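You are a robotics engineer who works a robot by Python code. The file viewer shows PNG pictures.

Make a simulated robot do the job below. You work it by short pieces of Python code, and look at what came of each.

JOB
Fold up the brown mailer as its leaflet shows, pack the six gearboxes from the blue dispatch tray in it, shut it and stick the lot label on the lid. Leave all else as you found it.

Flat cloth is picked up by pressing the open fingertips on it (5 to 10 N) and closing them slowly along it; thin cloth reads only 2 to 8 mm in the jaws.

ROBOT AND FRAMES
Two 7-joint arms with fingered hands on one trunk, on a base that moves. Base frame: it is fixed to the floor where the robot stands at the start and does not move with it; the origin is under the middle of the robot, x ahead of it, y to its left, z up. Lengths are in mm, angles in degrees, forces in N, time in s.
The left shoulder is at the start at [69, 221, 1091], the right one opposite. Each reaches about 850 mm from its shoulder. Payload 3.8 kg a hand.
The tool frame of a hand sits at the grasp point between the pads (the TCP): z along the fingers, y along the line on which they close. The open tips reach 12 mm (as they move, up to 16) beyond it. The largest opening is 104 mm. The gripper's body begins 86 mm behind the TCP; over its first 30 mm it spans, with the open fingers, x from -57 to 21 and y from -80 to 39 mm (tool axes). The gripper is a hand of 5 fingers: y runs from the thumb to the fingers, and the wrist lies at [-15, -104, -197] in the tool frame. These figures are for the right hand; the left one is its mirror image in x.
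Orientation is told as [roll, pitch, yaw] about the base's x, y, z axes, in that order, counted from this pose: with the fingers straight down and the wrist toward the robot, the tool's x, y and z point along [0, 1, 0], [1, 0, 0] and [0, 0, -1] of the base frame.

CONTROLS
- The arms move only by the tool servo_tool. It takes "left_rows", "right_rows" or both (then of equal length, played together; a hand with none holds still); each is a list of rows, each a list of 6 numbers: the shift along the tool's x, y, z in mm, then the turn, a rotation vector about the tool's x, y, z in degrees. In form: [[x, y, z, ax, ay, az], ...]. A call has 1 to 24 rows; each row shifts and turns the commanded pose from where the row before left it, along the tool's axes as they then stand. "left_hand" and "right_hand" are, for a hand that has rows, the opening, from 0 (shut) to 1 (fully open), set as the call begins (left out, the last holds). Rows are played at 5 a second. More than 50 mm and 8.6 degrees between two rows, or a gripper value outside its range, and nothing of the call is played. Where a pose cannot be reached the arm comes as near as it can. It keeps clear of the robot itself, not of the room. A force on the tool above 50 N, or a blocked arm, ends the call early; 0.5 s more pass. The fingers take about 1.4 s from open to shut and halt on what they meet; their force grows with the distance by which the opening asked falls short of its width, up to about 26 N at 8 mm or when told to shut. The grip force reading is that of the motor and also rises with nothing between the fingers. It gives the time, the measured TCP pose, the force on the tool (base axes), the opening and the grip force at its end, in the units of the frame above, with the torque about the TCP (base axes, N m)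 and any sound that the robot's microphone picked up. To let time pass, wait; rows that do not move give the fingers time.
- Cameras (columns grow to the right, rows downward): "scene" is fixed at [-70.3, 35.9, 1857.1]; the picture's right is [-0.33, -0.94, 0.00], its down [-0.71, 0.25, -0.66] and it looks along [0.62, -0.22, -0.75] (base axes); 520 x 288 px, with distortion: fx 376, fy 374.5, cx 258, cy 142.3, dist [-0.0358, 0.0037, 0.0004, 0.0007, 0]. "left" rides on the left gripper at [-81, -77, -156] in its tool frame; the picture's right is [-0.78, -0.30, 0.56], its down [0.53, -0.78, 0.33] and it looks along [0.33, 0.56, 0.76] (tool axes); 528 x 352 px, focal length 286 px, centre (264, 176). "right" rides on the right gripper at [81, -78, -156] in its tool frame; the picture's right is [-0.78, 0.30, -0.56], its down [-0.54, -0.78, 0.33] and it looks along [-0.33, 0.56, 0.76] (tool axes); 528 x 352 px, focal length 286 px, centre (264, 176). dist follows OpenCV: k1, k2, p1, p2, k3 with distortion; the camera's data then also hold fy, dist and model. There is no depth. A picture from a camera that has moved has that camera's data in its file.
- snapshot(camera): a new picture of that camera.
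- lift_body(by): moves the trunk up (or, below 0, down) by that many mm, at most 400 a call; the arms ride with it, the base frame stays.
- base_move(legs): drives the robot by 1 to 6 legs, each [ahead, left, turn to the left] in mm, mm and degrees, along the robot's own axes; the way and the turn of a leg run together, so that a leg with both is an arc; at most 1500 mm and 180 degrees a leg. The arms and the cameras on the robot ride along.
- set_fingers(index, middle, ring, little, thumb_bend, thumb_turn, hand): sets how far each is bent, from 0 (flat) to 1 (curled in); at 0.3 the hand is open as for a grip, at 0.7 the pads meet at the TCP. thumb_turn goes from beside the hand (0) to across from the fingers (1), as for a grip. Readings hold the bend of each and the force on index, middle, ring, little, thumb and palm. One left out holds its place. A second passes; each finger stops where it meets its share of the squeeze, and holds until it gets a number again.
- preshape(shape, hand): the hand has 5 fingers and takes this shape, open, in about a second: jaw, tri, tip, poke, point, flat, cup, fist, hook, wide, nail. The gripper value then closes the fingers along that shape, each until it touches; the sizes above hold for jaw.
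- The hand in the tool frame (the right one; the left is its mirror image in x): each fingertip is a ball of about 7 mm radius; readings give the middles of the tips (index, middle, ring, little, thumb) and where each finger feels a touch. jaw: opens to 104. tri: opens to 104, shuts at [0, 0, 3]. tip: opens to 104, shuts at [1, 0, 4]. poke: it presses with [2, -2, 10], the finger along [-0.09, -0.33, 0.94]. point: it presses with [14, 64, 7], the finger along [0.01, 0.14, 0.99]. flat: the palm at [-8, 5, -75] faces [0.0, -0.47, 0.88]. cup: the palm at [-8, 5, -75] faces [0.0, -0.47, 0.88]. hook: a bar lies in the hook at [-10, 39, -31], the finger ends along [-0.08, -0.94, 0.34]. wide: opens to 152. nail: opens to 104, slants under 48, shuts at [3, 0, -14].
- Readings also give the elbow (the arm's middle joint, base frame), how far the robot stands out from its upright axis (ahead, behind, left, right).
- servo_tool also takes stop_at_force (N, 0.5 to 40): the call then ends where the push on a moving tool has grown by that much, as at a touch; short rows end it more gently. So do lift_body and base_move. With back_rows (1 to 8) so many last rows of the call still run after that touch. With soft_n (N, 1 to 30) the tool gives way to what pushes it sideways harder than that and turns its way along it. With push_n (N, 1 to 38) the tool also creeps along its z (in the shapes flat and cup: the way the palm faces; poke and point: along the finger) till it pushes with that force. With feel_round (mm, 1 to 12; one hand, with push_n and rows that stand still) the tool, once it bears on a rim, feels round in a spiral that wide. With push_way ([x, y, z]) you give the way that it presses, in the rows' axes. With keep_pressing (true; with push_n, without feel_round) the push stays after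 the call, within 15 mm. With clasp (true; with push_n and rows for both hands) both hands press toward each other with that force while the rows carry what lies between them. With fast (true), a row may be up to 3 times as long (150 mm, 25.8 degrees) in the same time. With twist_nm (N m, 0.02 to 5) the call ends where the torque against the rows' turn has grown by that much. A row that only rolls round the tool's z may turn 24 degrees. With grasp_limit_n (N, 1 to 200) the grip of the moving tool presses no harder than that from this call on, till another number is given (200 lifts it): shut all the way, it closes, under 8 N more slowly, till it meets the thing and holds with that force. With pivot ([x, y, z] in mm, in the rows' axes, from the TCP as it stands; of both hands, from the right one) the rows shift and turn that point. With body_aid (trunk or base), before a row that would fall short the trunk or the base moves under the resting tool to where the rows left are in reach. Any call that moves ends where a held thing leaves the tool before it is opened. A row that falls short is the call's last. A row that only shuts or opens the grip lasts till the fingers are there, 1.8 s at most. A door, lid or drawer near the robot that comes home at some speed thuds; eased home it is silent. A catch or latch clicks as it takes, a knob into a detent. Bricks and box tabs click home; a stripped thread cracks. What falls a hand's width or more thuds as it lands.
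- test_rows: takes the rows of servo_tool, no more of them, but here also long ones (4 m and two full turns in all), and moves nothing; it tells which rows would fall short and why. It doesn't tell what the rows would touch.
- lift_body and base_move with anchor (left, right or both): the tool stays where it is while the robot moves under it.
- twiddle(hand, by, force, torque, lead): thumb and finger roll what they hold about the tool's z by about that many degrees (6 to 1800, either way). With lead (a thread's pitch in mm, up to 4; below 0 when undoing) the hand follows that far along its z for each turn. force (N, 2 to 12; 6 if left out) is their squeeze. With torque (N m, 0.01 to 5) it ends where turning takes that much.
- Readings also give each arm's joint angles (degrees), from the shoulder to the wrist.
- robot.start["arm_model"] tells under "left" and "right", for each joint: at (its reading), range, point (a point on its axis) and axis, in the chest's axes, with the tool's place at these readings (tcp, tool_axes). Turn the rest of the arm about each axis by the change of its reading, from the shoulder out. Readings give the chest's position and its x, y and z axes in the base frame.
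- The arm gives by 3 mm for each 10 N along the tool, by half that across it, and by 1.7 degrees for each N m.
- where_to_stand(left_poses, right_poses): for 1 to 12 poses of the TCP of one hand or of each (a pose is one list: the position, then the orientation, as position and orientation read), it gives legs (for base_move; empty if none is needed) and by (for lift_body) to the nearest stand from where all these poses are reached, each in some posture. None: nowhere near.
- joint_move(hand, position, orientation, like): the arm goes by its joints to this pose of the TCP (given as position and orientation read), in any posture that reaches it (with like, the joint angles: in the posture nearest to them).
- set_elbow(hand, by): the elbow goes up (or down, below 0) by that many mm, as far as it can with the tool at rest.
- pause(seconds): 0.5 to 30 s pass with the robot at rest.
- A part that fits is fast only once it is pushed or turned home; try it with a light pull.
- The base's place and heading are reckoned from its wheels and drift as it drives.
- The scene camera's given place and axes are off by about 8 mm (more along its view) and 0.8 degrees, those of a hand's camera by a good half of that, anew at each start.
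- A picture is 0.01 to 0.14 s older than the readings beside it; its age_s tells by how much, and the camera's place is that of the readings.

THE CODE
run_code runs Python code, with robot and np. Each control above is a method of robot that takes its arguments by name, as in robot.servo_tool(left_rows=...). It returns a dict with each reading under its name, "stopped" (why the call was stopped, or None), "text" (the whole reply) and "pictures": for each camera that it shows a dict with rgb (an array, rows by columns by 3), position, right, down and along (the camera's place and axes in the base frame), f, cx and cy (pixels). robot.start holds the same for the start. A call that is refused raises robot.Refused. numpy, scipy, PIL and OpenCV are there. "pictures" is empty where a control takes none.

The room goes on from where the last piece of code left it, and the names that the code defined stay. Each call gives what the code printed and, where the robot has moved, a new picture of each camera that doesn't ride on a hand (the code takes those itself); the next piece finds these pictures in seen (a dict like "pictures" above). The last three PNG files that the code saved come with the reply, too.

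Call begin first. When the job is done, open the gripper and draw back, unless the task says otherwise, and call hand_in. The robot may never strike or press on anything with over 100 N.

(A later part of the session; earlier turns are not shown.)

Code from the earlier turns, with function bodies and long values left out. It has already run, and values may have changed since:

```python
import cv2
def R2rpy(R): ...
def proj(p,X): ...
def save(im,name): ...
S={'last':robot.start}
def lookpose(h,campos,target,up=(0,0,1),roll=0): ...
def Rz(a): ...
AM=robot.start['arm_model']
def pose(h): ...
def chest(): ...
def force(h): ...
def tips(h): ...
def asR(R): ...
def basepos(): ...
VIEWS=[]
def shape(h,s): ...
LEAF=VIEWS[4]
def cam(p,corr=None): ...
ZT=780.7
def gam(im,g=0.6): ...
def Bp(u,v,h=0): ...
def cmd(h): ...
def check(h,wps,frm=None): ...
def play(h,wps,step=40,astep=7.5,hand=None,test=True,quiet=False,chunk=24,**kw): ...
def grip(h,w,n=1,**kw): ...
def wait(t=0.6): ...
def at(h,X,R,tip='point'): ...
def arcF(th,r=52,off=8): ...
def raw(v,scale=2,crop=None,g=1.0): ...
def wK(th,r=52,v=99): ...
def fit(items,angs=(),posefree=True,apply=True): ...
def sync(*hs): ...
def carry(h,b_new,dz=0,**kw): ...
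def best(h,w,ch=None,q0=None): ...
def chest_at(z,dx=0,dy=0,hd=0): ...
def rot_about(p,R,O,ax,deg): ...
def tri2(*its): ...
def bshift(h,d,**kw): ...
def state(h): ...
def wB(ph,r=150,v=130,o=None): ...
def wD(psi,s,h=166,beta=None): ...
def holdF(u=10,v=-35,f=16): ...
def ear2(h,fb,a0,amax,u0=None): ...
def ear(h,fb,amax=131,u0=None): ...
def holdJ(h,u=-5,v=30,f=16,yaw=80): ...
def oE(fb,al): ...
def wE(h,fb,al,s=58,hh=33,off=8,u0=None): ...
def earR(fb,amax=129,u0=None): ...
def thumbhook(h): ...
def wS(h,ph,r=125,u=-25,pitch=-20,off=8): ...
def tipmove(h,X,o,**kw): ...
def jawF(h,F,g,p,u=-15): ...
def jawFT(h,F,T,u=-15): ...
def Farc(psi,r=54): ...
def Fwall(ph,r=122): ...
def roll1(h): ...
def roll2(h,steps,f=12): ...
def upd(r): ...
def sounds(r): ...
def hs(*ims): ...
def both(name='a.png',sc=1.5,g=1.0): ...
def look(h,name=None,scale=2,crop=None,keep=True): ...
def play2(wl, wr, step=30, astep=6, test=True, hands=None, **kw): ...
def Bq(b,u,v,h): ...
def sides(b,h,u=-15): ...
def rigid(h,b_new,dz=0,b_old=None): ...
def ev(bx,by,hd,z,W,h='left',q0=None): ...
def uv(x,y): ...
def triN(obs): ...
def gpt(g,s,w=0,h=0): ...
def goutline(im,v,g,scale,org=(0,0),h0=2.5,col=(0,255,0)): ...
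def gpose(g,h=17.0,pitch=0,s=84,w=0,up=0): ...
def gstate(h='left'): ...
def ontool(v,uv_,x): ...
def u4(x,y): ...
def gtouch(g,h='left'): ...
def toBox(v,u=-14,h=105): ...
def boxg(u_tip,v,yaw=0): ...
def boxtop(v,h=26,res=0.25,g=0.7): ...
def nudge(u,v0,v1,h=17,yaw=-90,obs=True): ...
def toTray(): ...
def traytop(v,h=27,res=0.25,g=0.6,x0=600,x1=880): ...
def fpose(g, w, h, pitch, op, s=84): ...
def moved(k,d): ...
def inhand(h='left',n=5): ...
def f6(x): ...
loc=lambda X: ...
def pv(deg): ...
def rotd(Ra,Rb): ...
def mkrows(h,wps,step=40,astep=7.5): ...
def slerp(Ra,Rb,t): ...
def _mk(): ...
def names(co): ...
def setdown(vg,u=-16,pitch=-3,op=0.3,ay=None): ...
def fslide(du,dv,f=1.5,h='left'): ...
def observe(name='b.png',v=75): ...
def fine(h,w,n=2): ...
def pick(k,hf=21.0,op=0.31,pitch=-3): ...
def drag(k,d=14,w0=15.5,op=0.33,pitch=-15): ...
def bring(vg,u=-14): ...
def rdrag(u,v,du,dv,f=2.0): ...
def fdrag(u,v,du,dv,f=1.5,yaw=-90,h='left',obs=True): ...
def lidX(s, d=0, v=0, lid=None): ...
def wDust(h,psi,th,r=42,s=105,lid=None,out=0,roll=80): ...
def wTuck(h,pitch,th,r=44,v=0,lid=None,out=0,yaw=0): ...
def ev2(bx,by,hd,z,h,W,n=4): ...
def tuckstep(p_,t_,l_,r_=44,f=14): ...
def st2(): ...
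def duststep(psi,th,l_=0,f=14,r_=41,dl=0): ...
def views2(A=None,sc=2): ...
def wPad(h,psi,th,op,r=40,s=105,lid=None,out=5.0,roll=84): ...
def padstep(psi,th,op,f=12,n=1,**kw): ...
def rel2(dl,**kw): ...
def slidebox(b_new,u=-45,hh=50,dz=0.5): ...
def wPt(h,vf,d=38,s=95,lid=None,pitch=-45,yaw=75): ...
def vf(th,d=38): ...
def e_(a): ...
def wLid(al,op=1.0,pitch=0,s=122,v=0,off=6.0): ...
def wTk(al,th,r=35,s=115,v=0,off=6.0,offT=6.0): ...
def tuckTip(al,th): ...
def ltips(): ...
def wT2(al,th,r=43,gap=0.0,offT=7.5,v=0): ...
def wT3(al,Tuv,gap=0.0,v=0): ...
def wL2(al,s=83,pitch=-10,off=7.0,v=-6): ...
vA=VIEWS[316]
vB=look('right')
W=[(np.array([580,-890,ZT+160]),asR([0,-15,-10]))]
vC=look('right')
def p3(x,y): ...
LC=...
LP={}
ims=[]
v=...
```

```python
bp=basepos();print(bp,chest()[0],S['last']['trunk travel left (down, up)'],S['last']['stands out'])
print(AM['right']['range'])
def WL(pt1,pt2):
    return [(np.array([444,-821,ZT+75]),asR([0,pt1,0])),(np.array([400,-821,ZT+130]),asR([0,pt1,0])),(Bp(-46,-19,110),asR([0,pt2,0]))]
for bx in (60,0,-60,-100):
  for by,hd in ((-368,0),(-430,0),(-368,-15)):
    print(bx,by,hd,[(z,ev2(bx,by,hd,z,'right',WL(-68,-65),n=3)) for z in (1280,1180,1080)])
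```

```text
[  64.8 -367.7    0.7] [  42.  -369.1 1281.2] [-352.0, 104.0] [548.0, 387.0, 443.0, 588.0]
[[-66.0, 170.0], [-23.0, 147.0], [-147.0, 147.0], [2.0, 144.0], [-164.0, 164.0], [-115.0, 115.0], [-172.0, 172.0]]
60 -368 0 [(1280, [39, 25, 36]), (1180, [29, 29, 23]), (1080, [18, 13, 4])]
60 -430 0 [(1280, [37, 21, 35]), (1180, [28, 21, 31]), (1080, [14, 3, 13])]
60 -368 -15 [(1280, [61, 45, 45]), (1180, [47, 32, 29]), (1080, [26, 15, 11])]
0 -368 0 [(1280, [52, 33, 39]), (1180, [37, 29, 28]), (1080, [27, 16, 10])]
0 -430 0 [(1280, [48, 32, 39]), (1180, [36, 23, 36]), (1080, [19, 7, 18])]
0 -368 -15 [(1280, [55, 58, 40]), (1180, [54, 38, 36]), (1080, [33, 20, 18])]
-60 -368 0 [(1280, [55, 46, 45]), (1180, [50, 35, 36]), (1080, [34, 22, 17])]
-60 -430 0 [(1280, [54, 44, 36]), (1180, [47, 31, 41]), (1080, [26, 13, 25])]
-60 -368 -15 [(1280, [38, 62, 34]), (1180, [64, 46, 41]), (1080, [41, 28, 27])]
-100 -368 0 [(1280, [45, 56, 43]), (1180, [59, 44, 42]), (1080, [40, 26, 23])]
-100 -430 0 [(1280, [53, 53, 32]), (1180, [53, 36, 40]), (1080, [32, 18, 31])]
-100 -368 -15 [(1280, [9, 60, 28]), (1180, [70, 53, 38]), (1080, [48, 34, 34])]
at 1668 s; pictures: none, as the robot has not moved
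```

```python
r=play('right',[(np.array([520,-840,ZT+230]),asR([0,-15,0])),(np.array([500,-780,ZT+230]),asR([0,-40,0]))],step=30)
r=upd(robot.base_move(legs=[[-95,0,0]]));print(r['stopped']);sync();print(basepos())
r=shape('right','tri');print(r['right_fingertips'])
r=grip('right',0.0,n=3);print(r['right_fingertips'],r['right_width'])
r=grip('right',0.35,n=3);print(r['right_fingertips'],r['right_width'])
print(pose('right')[0],pose('left')[0])
```

```text
t=1669.7 stop=None
 right: p=[ 499.9 -781.5 1010.6] o=[  0.1 -40.1  -0.2] F=[-0.  -0.4  0.1] w=0.1 g=14.1 ff=[0.1, 0.0, 0.0, 0.0, 0.1, 0.0] q=[-33  31  30 123  52 -22 -11]
None
[ -31.  -371.6    0.7]
[[8.8, 55.0, 4.2], [-8.9, 54.5, 5.2], [-24.9, -9.5, -52.0], [-35.7, -10.2, -59.7], [-0.2, -55.9, 2.5]]
[[9.1, 1.6, 3.5], [-10.5, 0.6, 3.0], [-24.5, -6.9, -59.5], [-36.2, -7.8, -66.1], [0.0, -3.1, 2.5]] 0.0
[[8.1, 25.0, 3.5], [-9.3, 25.7, 4.6], [-25.0, -7.0, -55.4], [-36.3, -7.6, -62.6], [0.3, -26.0, 2.6]] 36.8
[ 405.7 -782.6 1011. ] [ 372.1 -279.3  980.9]
at 1679 s; pictures: scene
```

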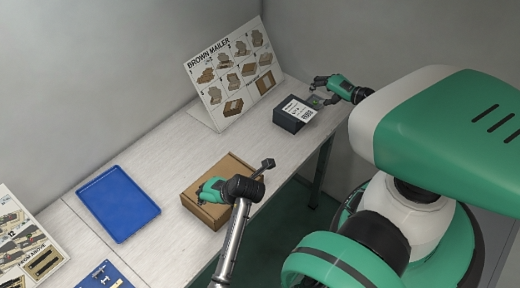

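```python
bp=basepos()
for cp in ([380,-480,ZT+190],[420,-470,ZT+200],[340,-480,ZT+190]):
  for roll in (0,20,40,60,-20):
    w=lookpose('left',cp,[440,-821,ZT+85],roll=roll)
    wr=w[0]+w[1]@np.array([15,-104,-197])
    print(cp,roll,(w[0]-[0,0,ZT]).round(0),np.round(R2rpy(w[1])),(wr-[0,0,ZT]).round(0),best('left',w))
```

```text
[380, -480, 970.7] 0 [ 409. -647.  101.] [-48. -36. -59.] [ 464. -434.  137.] None
[380, -480, 970.7] 20 [ 422. -646.  103.] [-25. -39. -79.] [ 480. -441.  170.] None
[380, -480, 970.7] 40 [ 433. -646.  109.] [  -1.  -36. -100.] [ 484. -452.  206.] None
[380, -480, 970.7] 60 [ 441. -647.  118.] [  19.  -27. -116.] [ 475. -464.  241.] None
[380, -480, 970.7] -20 [ 397. -650.  103.] [-68. -26. -43.] [ 437. -431.  111.] None
[420, -470, 980.7] 0 [ 429. -638.  107.] [-48. -35. -66.] [ 508. -433.  148.] None
[420, -470, 980.7] 20 [ 442. -638.  109.] [-25. -38. -86.] [ 524. -443.  181.] None
[420, -470, 980.7] 40 [ 453. -639.  115.] [  -1.  -35. -106.] [ 527. -454.  216.] None
[420, -470, 980.7] 60 [ 461. -642.  124.] [  18.  -26. -123.] [ 517. -466.  250.] None
[420, -470, 980.7] -20 [ 417. -639.  109.] [-67. -25. -50.] [ 482. -426.  122.] None
[340, -480, 970.7] 0 [ 388. -644.  102.] [-49. -36. -52.] [ 418. -425.  137.] None
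[340, -480, 970.7] 20 [ 400. -641.  104.] [-25. -40. -73.] [ 435. -431.  170.] None
[340, -480, 970.7] 40 [ 411. -640.  110.] [ -0. -37. -94.] [ 440. -440.  206.] (3, [46, -20, -40, 27, 97, -55, -98])
[340, -480, 970.7] 60 [ 419. -640.  119.] [  19.  -27. -110.] [ 433. -453.  241.] (9, [48, -14, -56, 41, 98, -49, -101])
[340, -480, 970.7] -20 [ 376. -648.  104.] [-68. -27. -36.] [ 391. -425.  111.] None
at 1679 s; pictures: none, as the robot has not moved
```

```python
W=[(np.array([385,-815,ZT+170]),asR([0,-60,0])),(np.array([375,-821,ZT+110]),asR([0,-70,0]))]
print(check('right',W))
r=play('right',W,step=20,stop_at_force=5);v1=look('right')
r=play('right',[(np.array([385,-821,ZT+76]),asR([0,-72,0]))],step=10,stop_at_force=4);sync('right');v2=look('right')
print(v1['id'],v2['id'],v2['position']-[0,0,ZT])
save(raw(v1,3),'a.png');save(raw(v2,3),'b.png')
```

```text
(True, 'every row is in reach\nright fingertips at the last pose, as now bent (base frame): [[757.0, -487.0, 913.0], [766.0, -501.0, 913.0], [718.0, -550.0, 903.0], [718.0, -564.0, 905.0], [745.0, -503.0, 866.0]]')
t=1684.3 stop=None
 right: p=[ 377.5 -820.1  892. ] o=[  0.1 -69.9   0.2] F=[-0.1  0.6  0. ] w=37.2 g=0.0 ff=[0.0, 0.0, 0.0, 0.0, 0.1, 0.0] q=[-27  46  -6  80  45  57   3]
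t=1686.3 stop=None
 right: p=[ 387.  -820.5  857.5] o=[  0.7 -71.9  -0.8] F=[-0.4 -0.2  0.2] w=37.2 g=0.1 ff=[0.0, 0.0, 0.1, 0.0, 0.0, 0.1] q=[-17  41 -12  67  40  63   6]
319 320 [ 214.3 -738.1   53.2]
at 1687 s; pictures: scene, a.png, b.png
```

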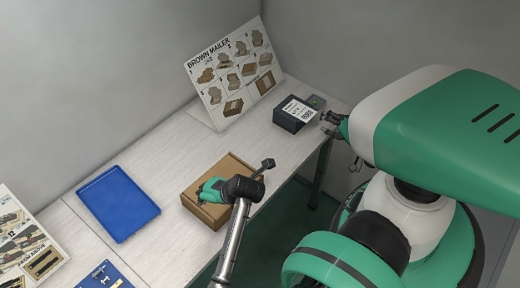

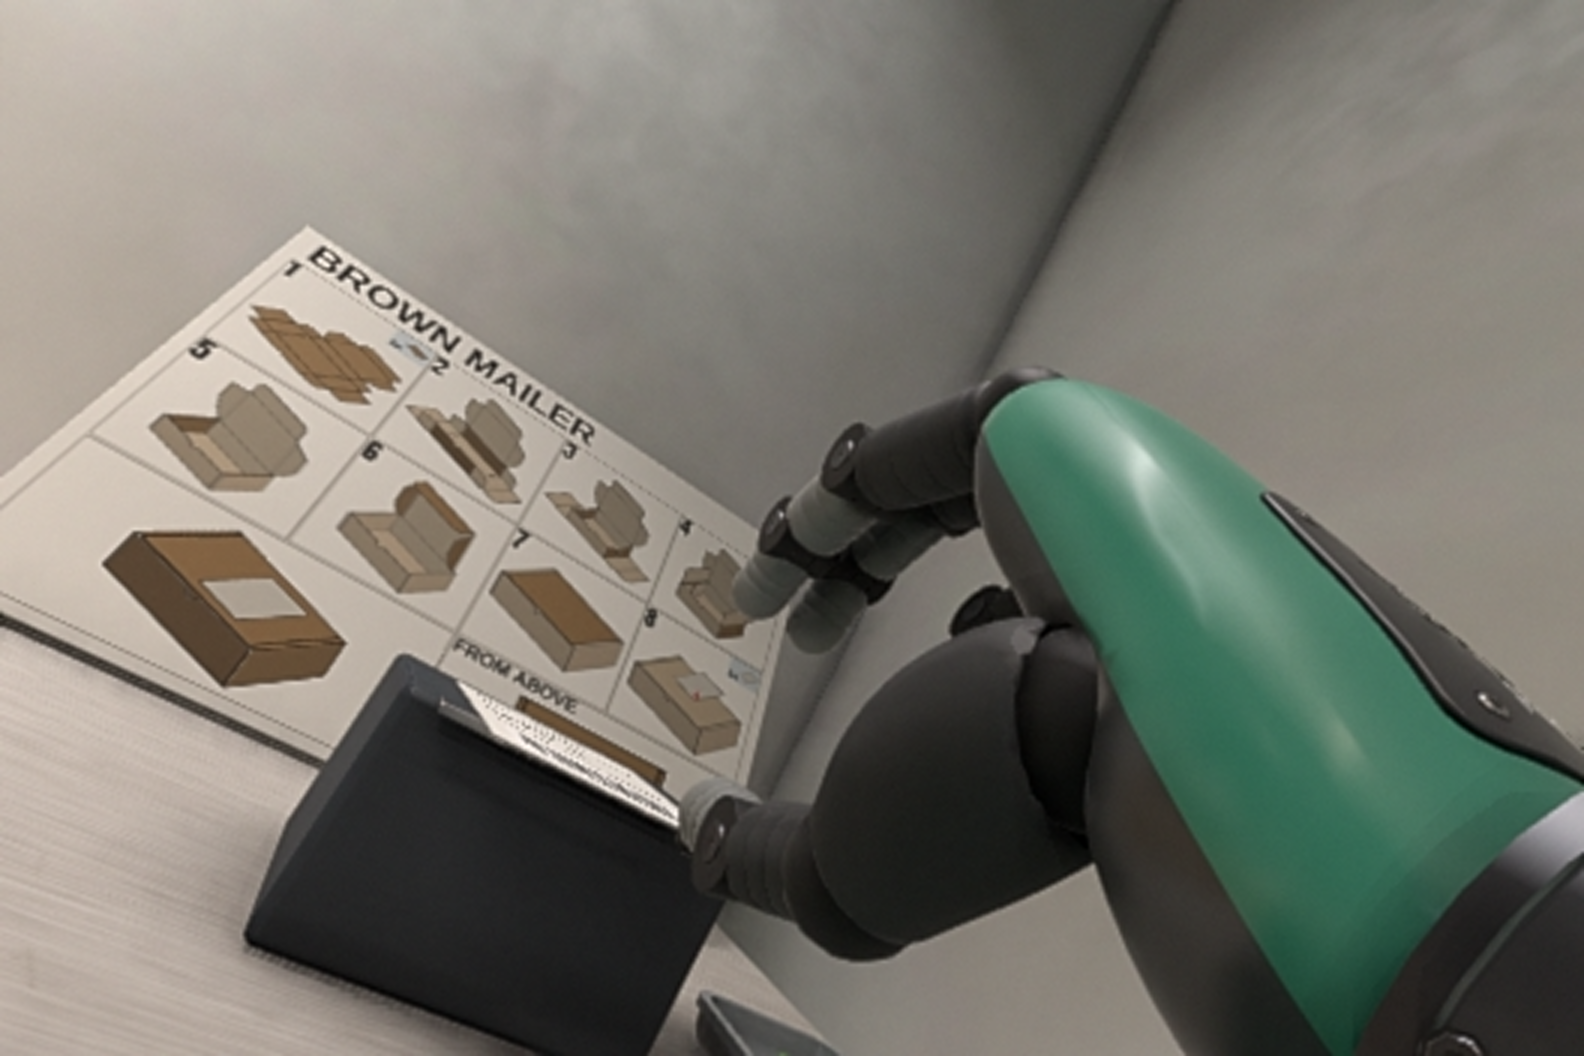

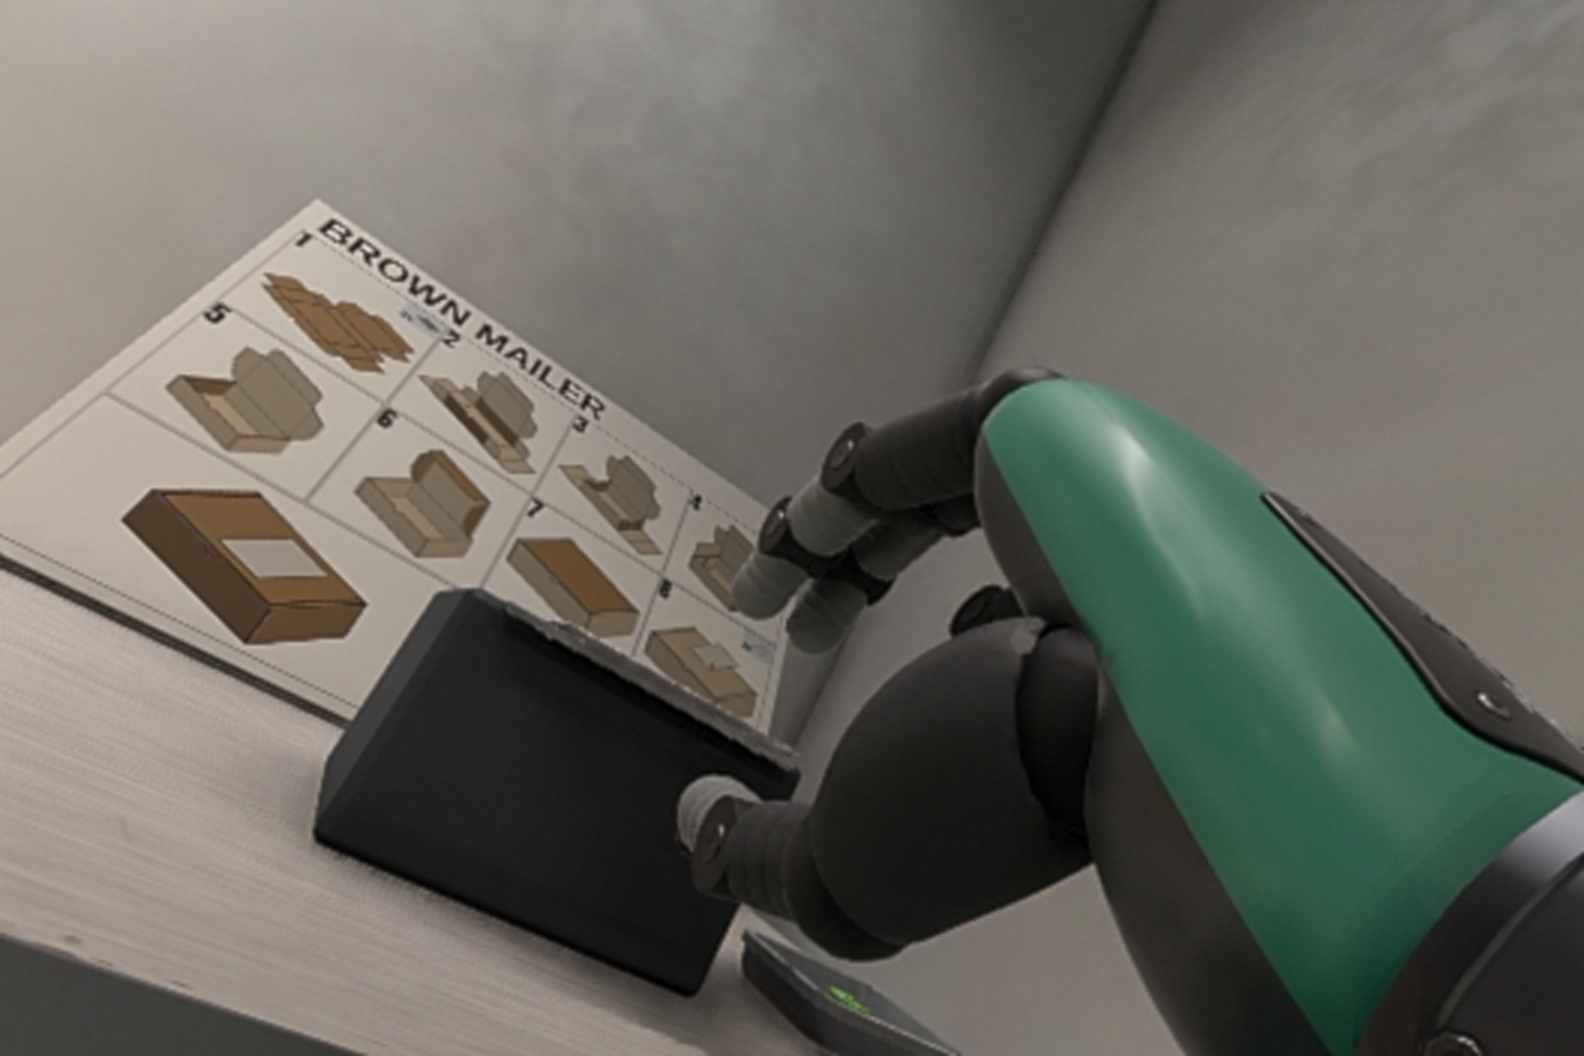

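```python
def poly(v,Xs,scale=6,crop=None,g=0.7,cols=None):
    im=np.ascontiguousarray(cv2.resize(gam(v['rgb'],g),None,fx=scale,fy=scale,interpolation=cv2.INTER_CUBIC));ov=im.copy();p=cam(v)
    for i,X in enumerate(Xs):
        q=np.round(((proj(p,np.array(X,float))+.5)*scale-.5)*4).astype(np.int32)
        cv2.polylines(ov,[q],True,(cols or [(0,255,255),(255,0,255),(255,255,0),(0,255,0)])[i%4],1,cv2.LINE_AA,2)
    im=cv2.addWeighted(im,.3,ov,.7,0)
    if crop:im=im[int(crop[1]*scale):int(crop[3]*scale),int(crop[0]*scale):int(crop[2]*scale)]
    return im
def lab(cx,cy,h,a=0,L=116,Wd=76):
    return np.array([[cx,cy,ZT+h]]*4)+np.array([[L/2,Wd/2,0],[L/2,-Wd/2,0],[-L/2,-Wd/2,0],[-L/2,Wd/2,0]])@Rz(a).T
def disp(h):return np.array([[574,-762,ZT+h],[575,-880,ZT+h],[465,-881,ZT+h],[464,-763,ZT+h]])
save(np.vstack([poly(v1,[lab(489.4,-820.8,75),disp(74),disp(0)],crop=(60,190,300,352)),poly(v2,[lab(489.4,-820.8,75),disp(74),disp(0)],crop=(60,180,300,342))]),'a.png')
```

```text
at 1687 s; pictures: a.png
```

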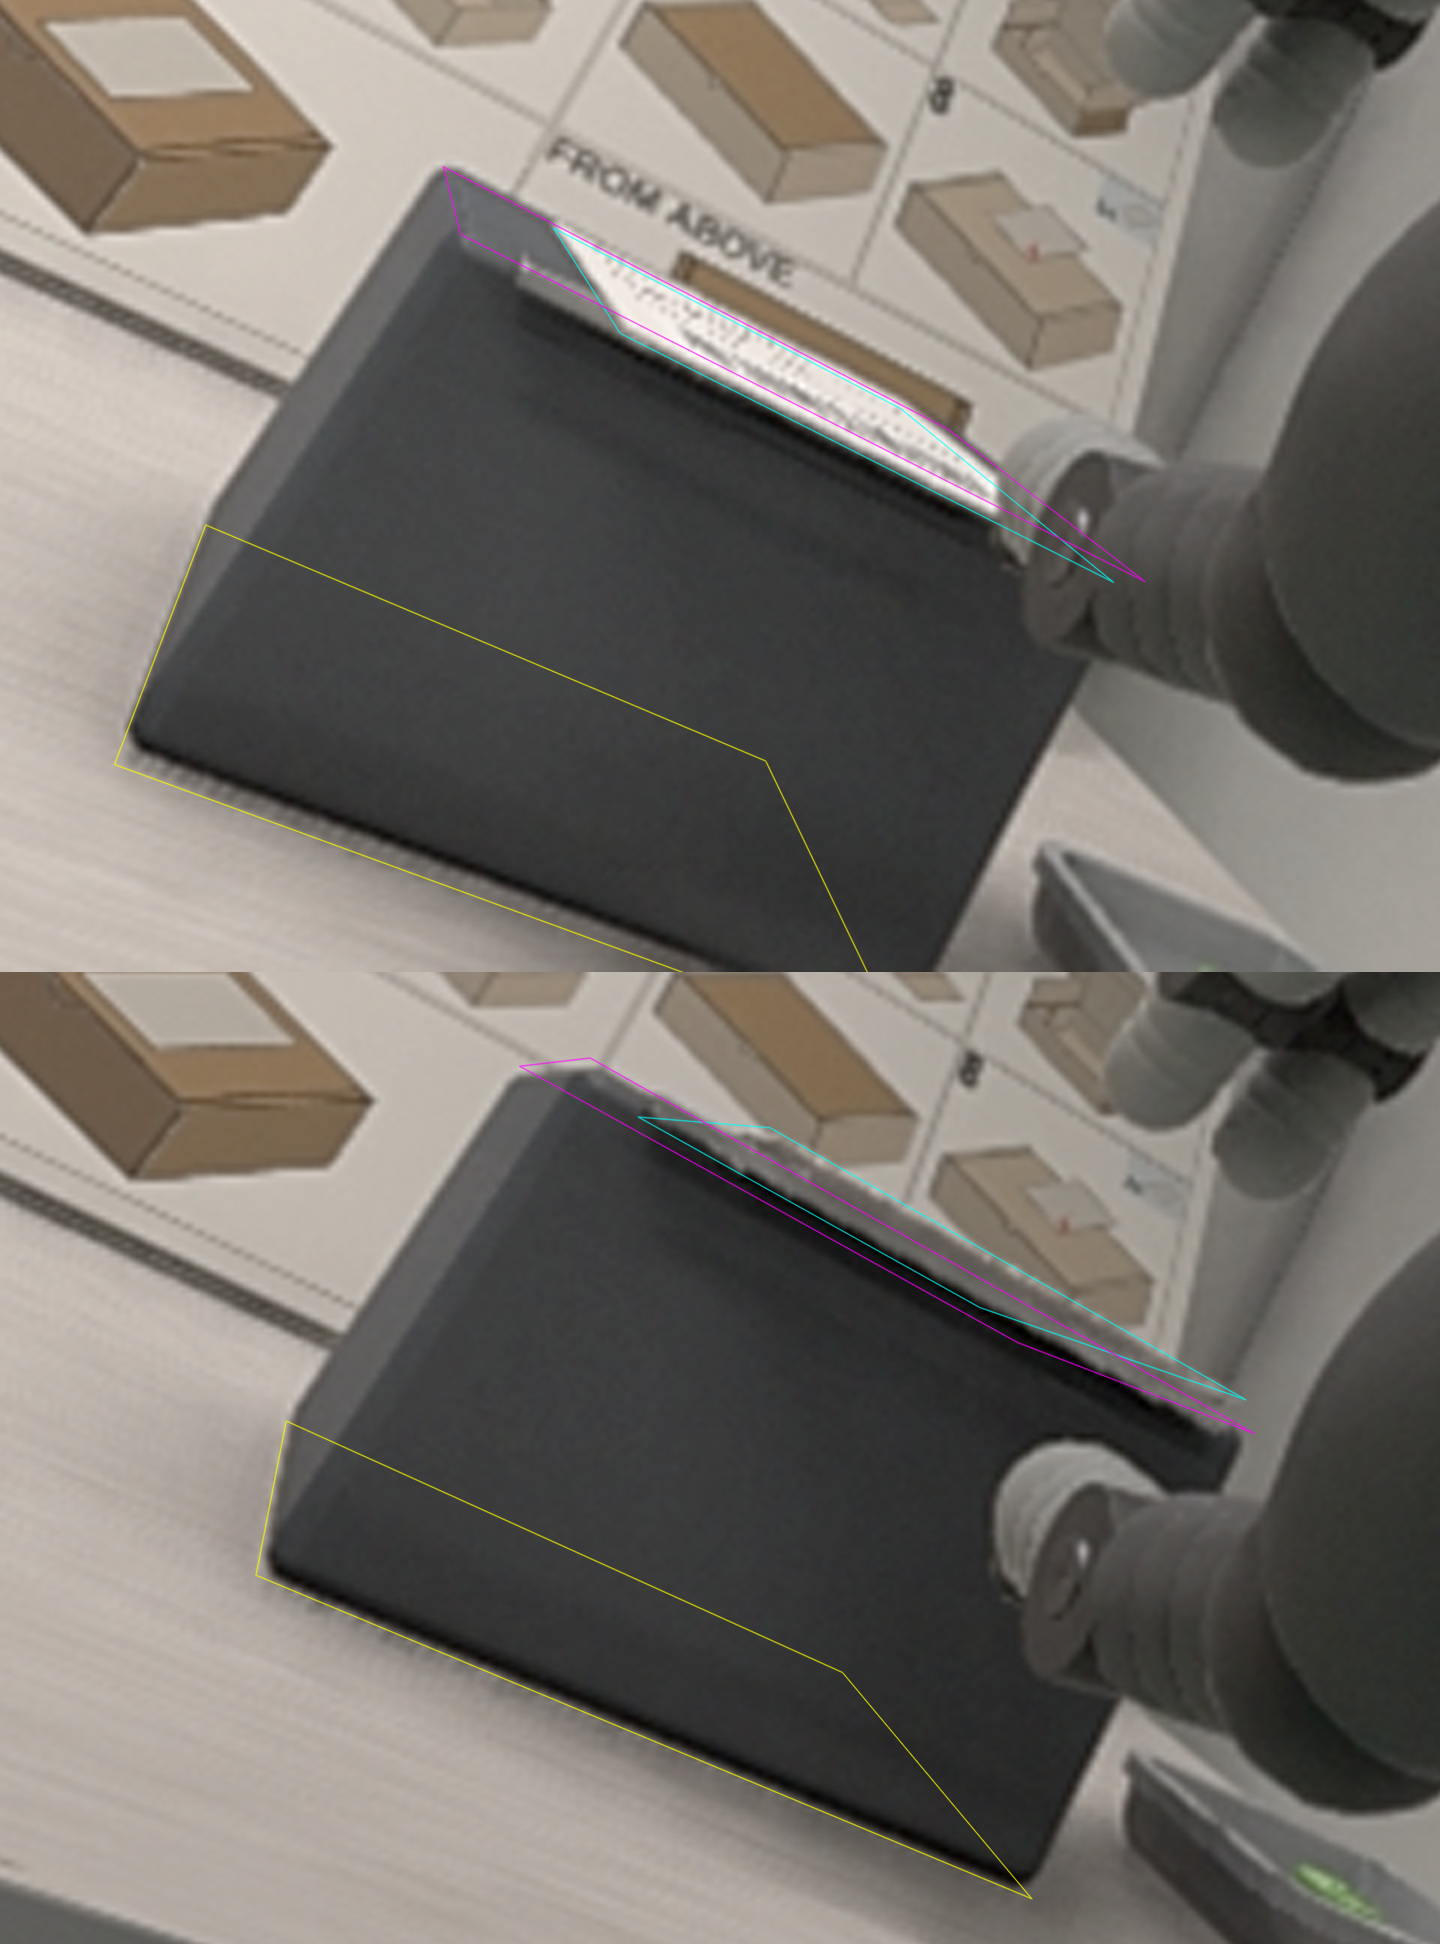

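```python
PIN=[0,-0.5,3.2]
wa=at('right',[410,-820.8,ZT+74.8],[0,-82,0],PIN);wb=at('right',[445,-820.8,ZT+74.8],[0,-82,0],PIN)
print(check('right',[wa,wb]))
r=play('right',[wa],step=8,astep=3,stop_at_force=4);fine('right',wa)
r=play('right',[wb],step=3,stop_at_force=2);fine('right',wb)
r=grip('right',0.14,n=3);print(r['right_width'],r['right_finger forces'],(tips('right')-[0,0,ZT]).round(1)[[0,1,4]])
v3=look('right');save(poly(v3,[lab(489.4,-820.8,75),disp(74),disp(0)],crop=(100,150,340,320)),'a.png')
```

```text
(True, 'every row is in reach\nright fingertips at the last pose, as now bent (base frame): [[808.0, -455.0, 880.0], [817.0, -470.0, 880.0], [772.0, -516.0, 857.0], [772.0, -530.0, 857.0], [805.0, -466.0, 830.0]]')
t=1688.1 stop=None
 right: p=[ 405.6 -818.7  856.4] o=[ -1.7 -82.    2. ] F=[0.3 0.4 0.3] w=37.2 g=0.0 ff=[0.1, 0.1, 0.0, 0.0, 0.0, 0.0] q=[ -2  35 -17  46  34  78  12]
t=1693.1 stop=None
 right: p=[ 443.8 -821.1  857.1] o=[  0.8 -82.2  -0.7] F=[-0.2 -1.1 -0.1] w=37.2 g=0.1 ff=[0.0, 0.0, 0.0, 0.0, 0.0, 0.1] q=[  9  32 -20  35  31  79  16]
13.5 [0.0, 0.0, 0.0, 0.1, 0.0, 0.1] [[ 448.1 -812.8   88.2]
 [ 449.1 -830.5   88.4]
 [ 443.4 -820.1   59. ]]
at 1696 s; pictures: scene, a.png
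```

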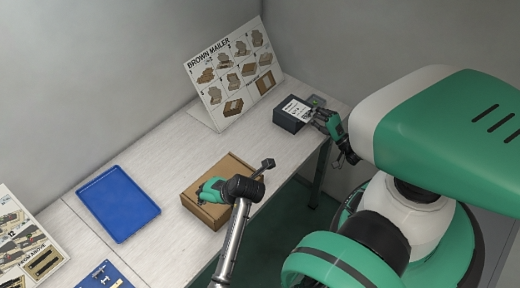

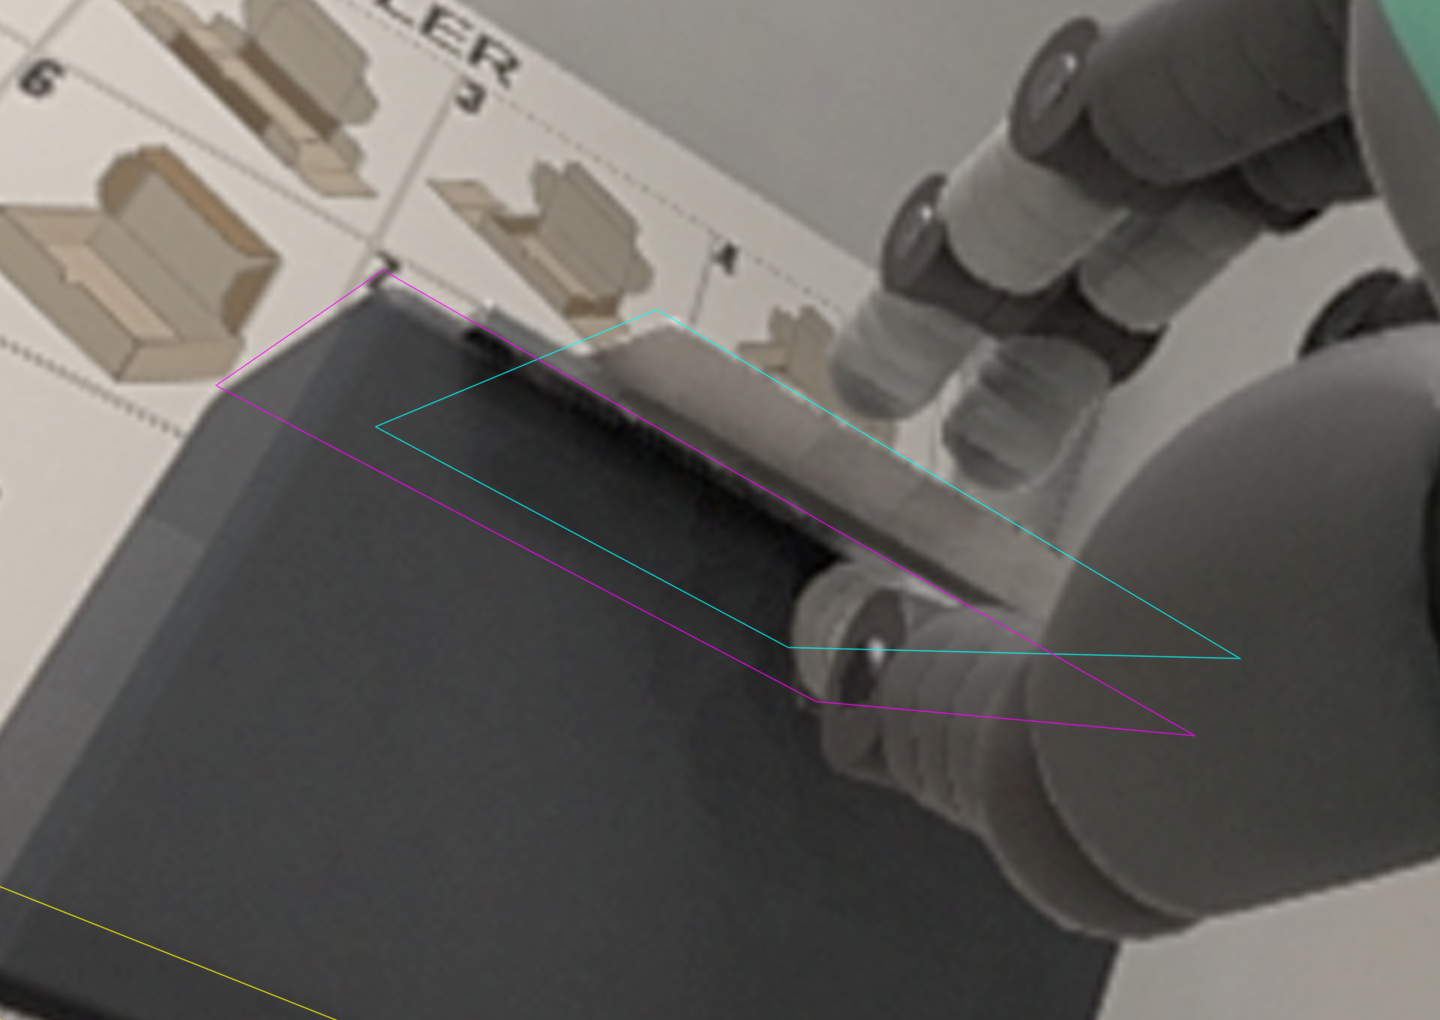

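```python
r=grip('right',0.0,n=5,grasp_limit_n=14);r=wait(0.5)
print(r['right_width'],r['right_gripper_force'],r['right_finger forces'],force('right'),r['right_touch']);print(r['right_fingertips']);print((tips('right')-[0,0,ZT]).round(1)[[0,1,4]])
v3=look('right');save(poly(v3,[lab(489.4,-820.8,75),disp(74),disp(0)],crop=(100,150,340,320)),'a.png')
vs=look('scene');save(raw(vs,8,crop=(255,75,355,150)),'b.png')
```

```text
0.0 14.4 [5.0, 6.8, 0.1, 0.0, 11.1, 0.1] [ 2.8 -0.4  0.4] [[8.1, 0.3, 4.7], [-8.3, 0.2, 4.4], None, None, [-0.5, -1.3, 2.0]]
[[9.2, 4.9, 4.3], [-7.7, 5.3, 3.5], [-24.4, -5.7, -65.4], [-36.7, -6.6, -70.2], [0.3, -6.9, 1.7]]
[[ 447.5 -810.8   80. ]
 [ 446.7 -827.7   80.5]
 [ 443.3 -819.7   68.6]]
at 1699 s; pictures: scene, a.png, b.png
```

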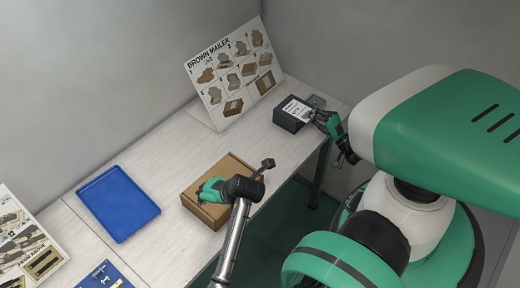

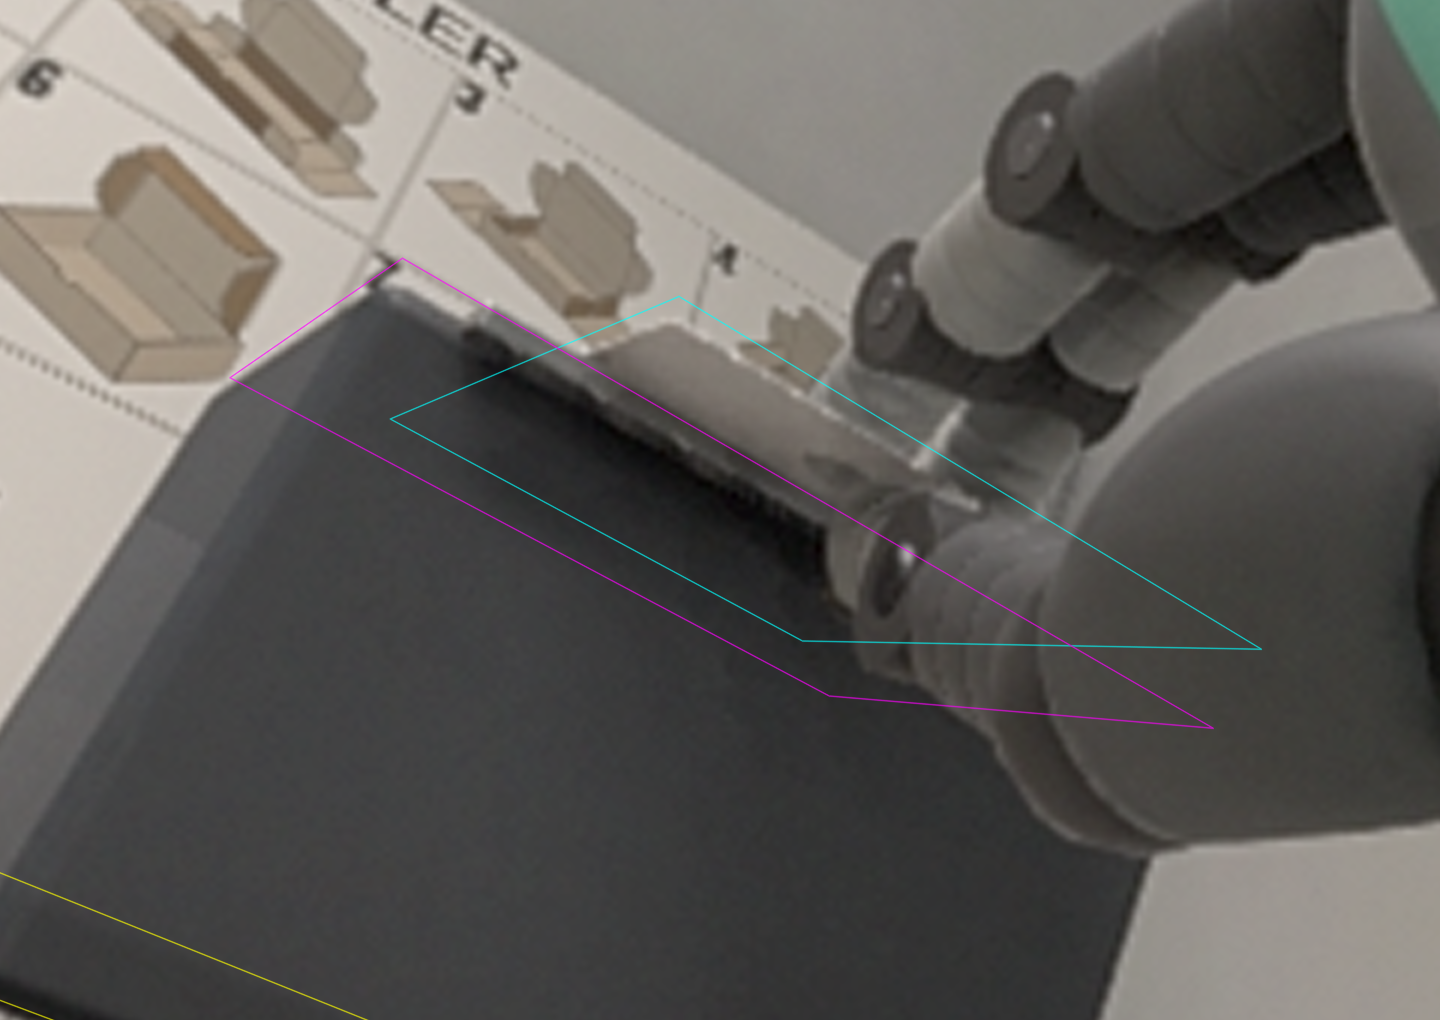

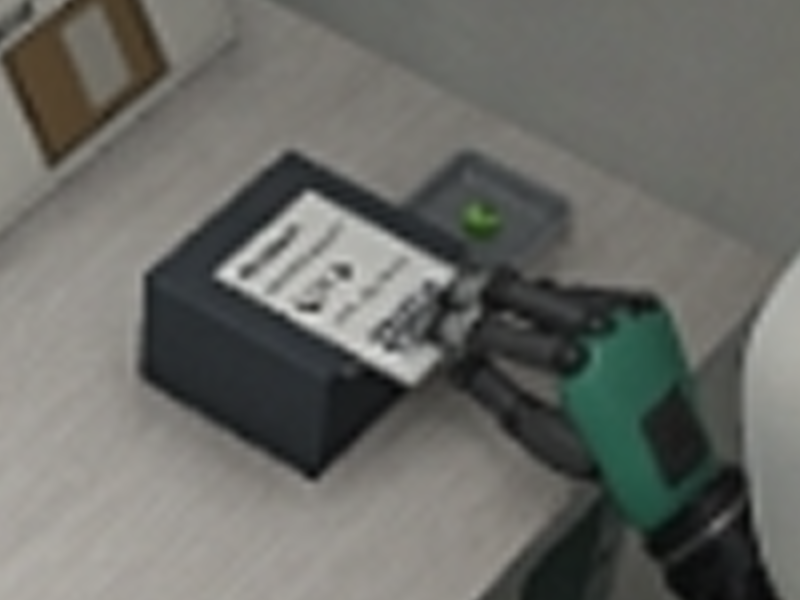

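```python
sync('right');p0,Rr0=cmd('right')
for dz in (3,7,12):
    r=play('right',[(p0+np.array([-dz*0.15,0,dz]),Rr0)],step=1.5,quiet=True,test=False,stop_at_force=8)
    print(dz,r['stopped'],force('right'),r['right_finger forces'],r['right_torque'],sounds(r))
    if r['stopped']:break
v3=look('right');save(raw(v3,6,crop=(60,130,340,320),g=0.7),'a.png')
vs=look('scene');save(raw(vs,8,crop=(255,75,355,150)),'b.png')
```

```text
3 None [-0.2  0.2 -1.1] [5.1, 6.7, 0.0, 0.0, 11.6, 0.1] [0.03, -0.03, -0.03] []
7 None [-0.8  1.8  0.4] [5.1, 6.5, 0.0, 0.1, 11.5, 0.0] [-0.02, -0.01, -0.03] []
12 None [-0.4 -0.  -0.7] [5.1, 6.4, 0.0, 0.0, 11.4, 0.0] [0.0, 0.02, -0.03] []
at 1702 s; pictures: scene, a.png, b.png
```

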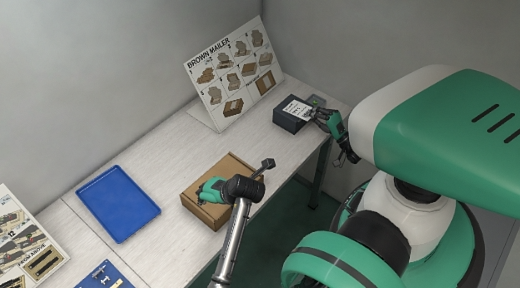

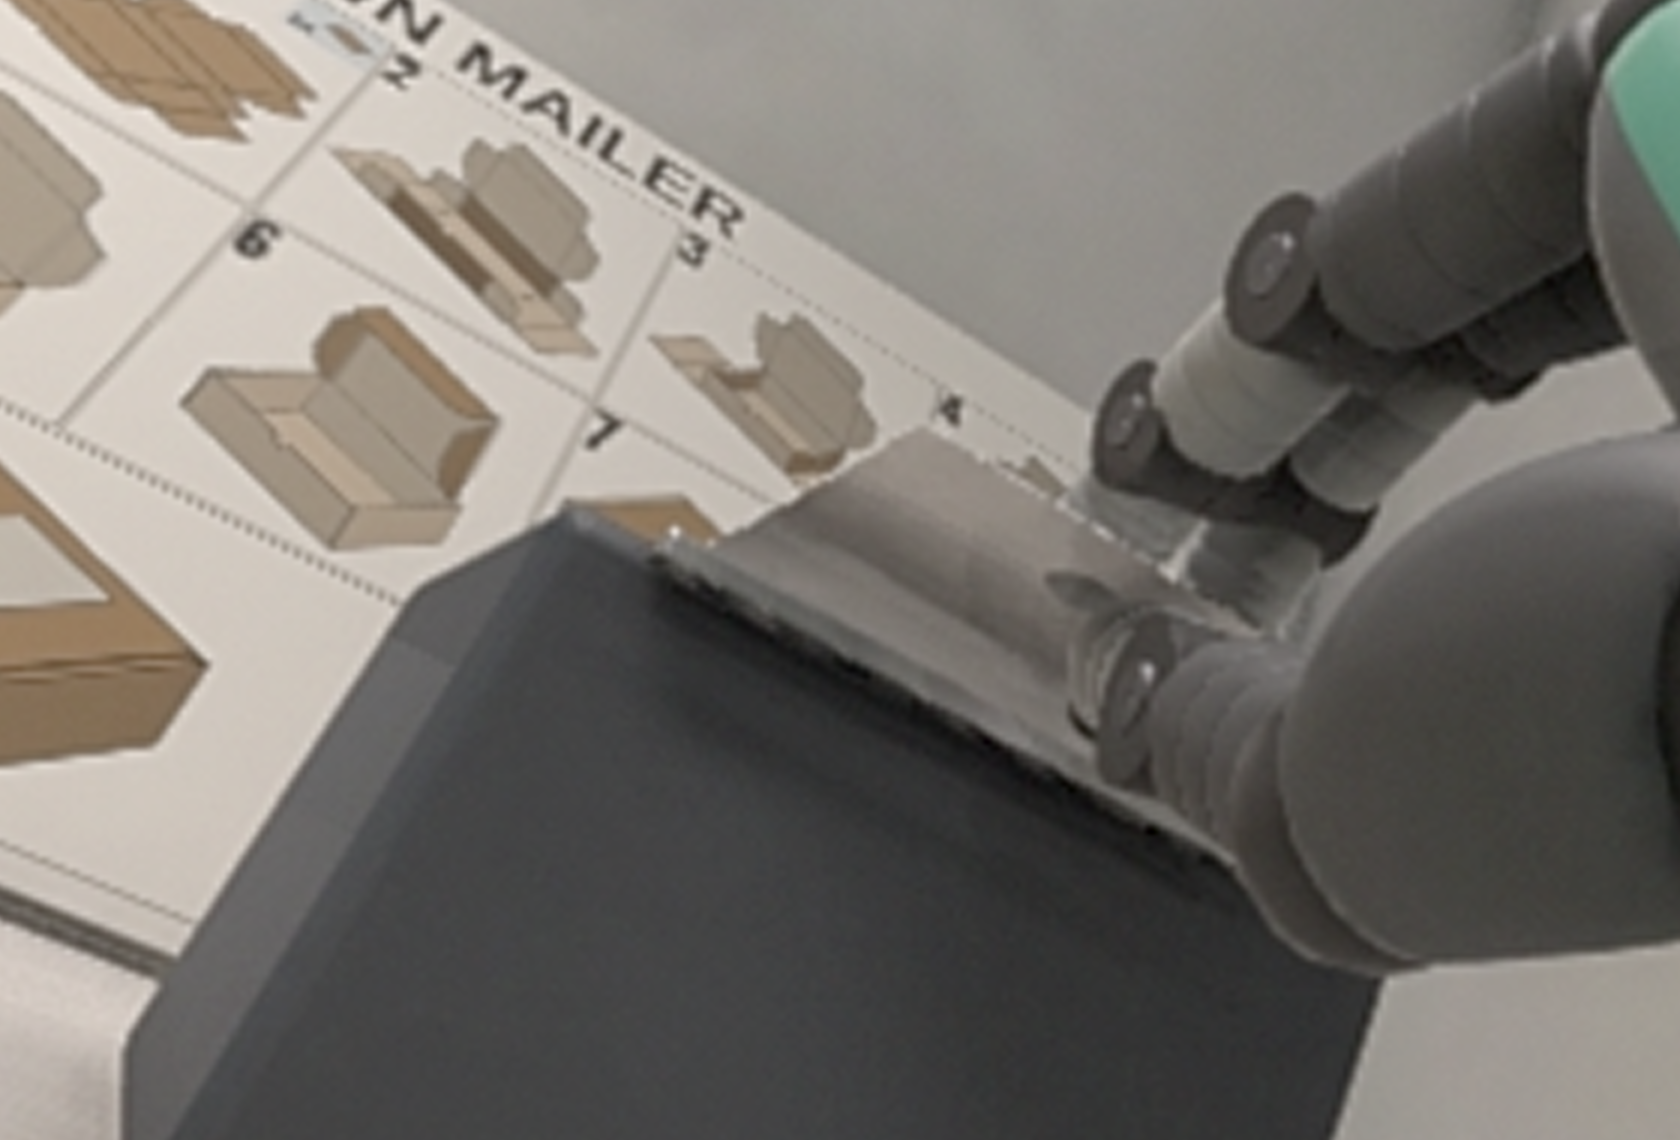

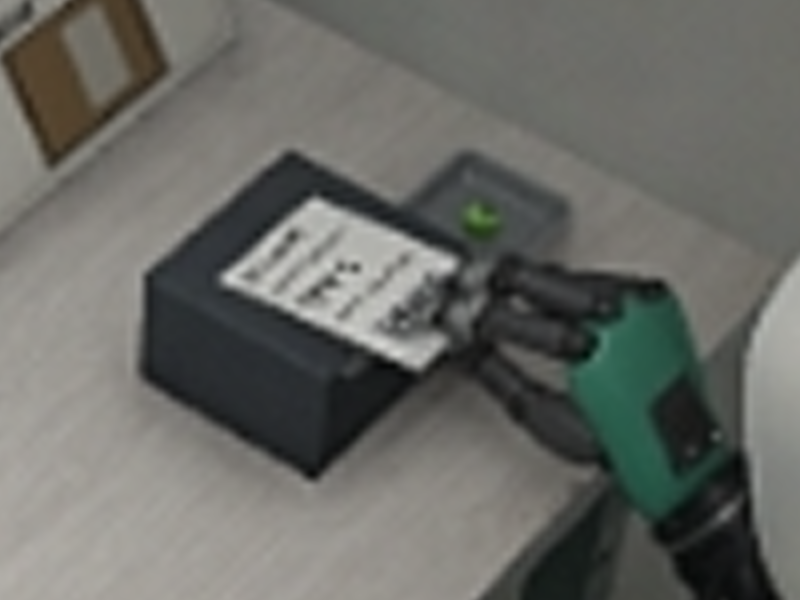

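```python
r=play('right',[(p0+np.array([-4,0,40]),Rr0),(p0+np.array([-10,0,90]),Rr0)],step=4,quiet=True,stop_at_force=6)
print(r['stopped'],force('right'),r['right_finger forces'],r['right_touch'],r['right_fingertips']);wait(0.5)
v3=look('right');save(raw(v3,3,g=0.7),'a.png')
vs=look('scene');save(raw(vs,8,crop=(255,65,355,140)),'b.png');print(v3['id'],vs['id'])
```

```text
None [ 0.  -0.4  0.1] [5.4, 5.9, 0.1, 0.0, 11.4, 0.1] [[7.8, 0.9, 3.6], [-9.0, 0.1, 3.1], None, None, [-0.2, -0.3, 2.4]] [[6.2, 5.6, 2.4], [-9.1, 4.1, 4.1], [-25.2, -5.0, -65.1], [-37.1, -6.3, -71.4], [-1.3, -5.7, 1.6]]
326 327
at 1707 s; pictures: scene, a.png, b.png
```

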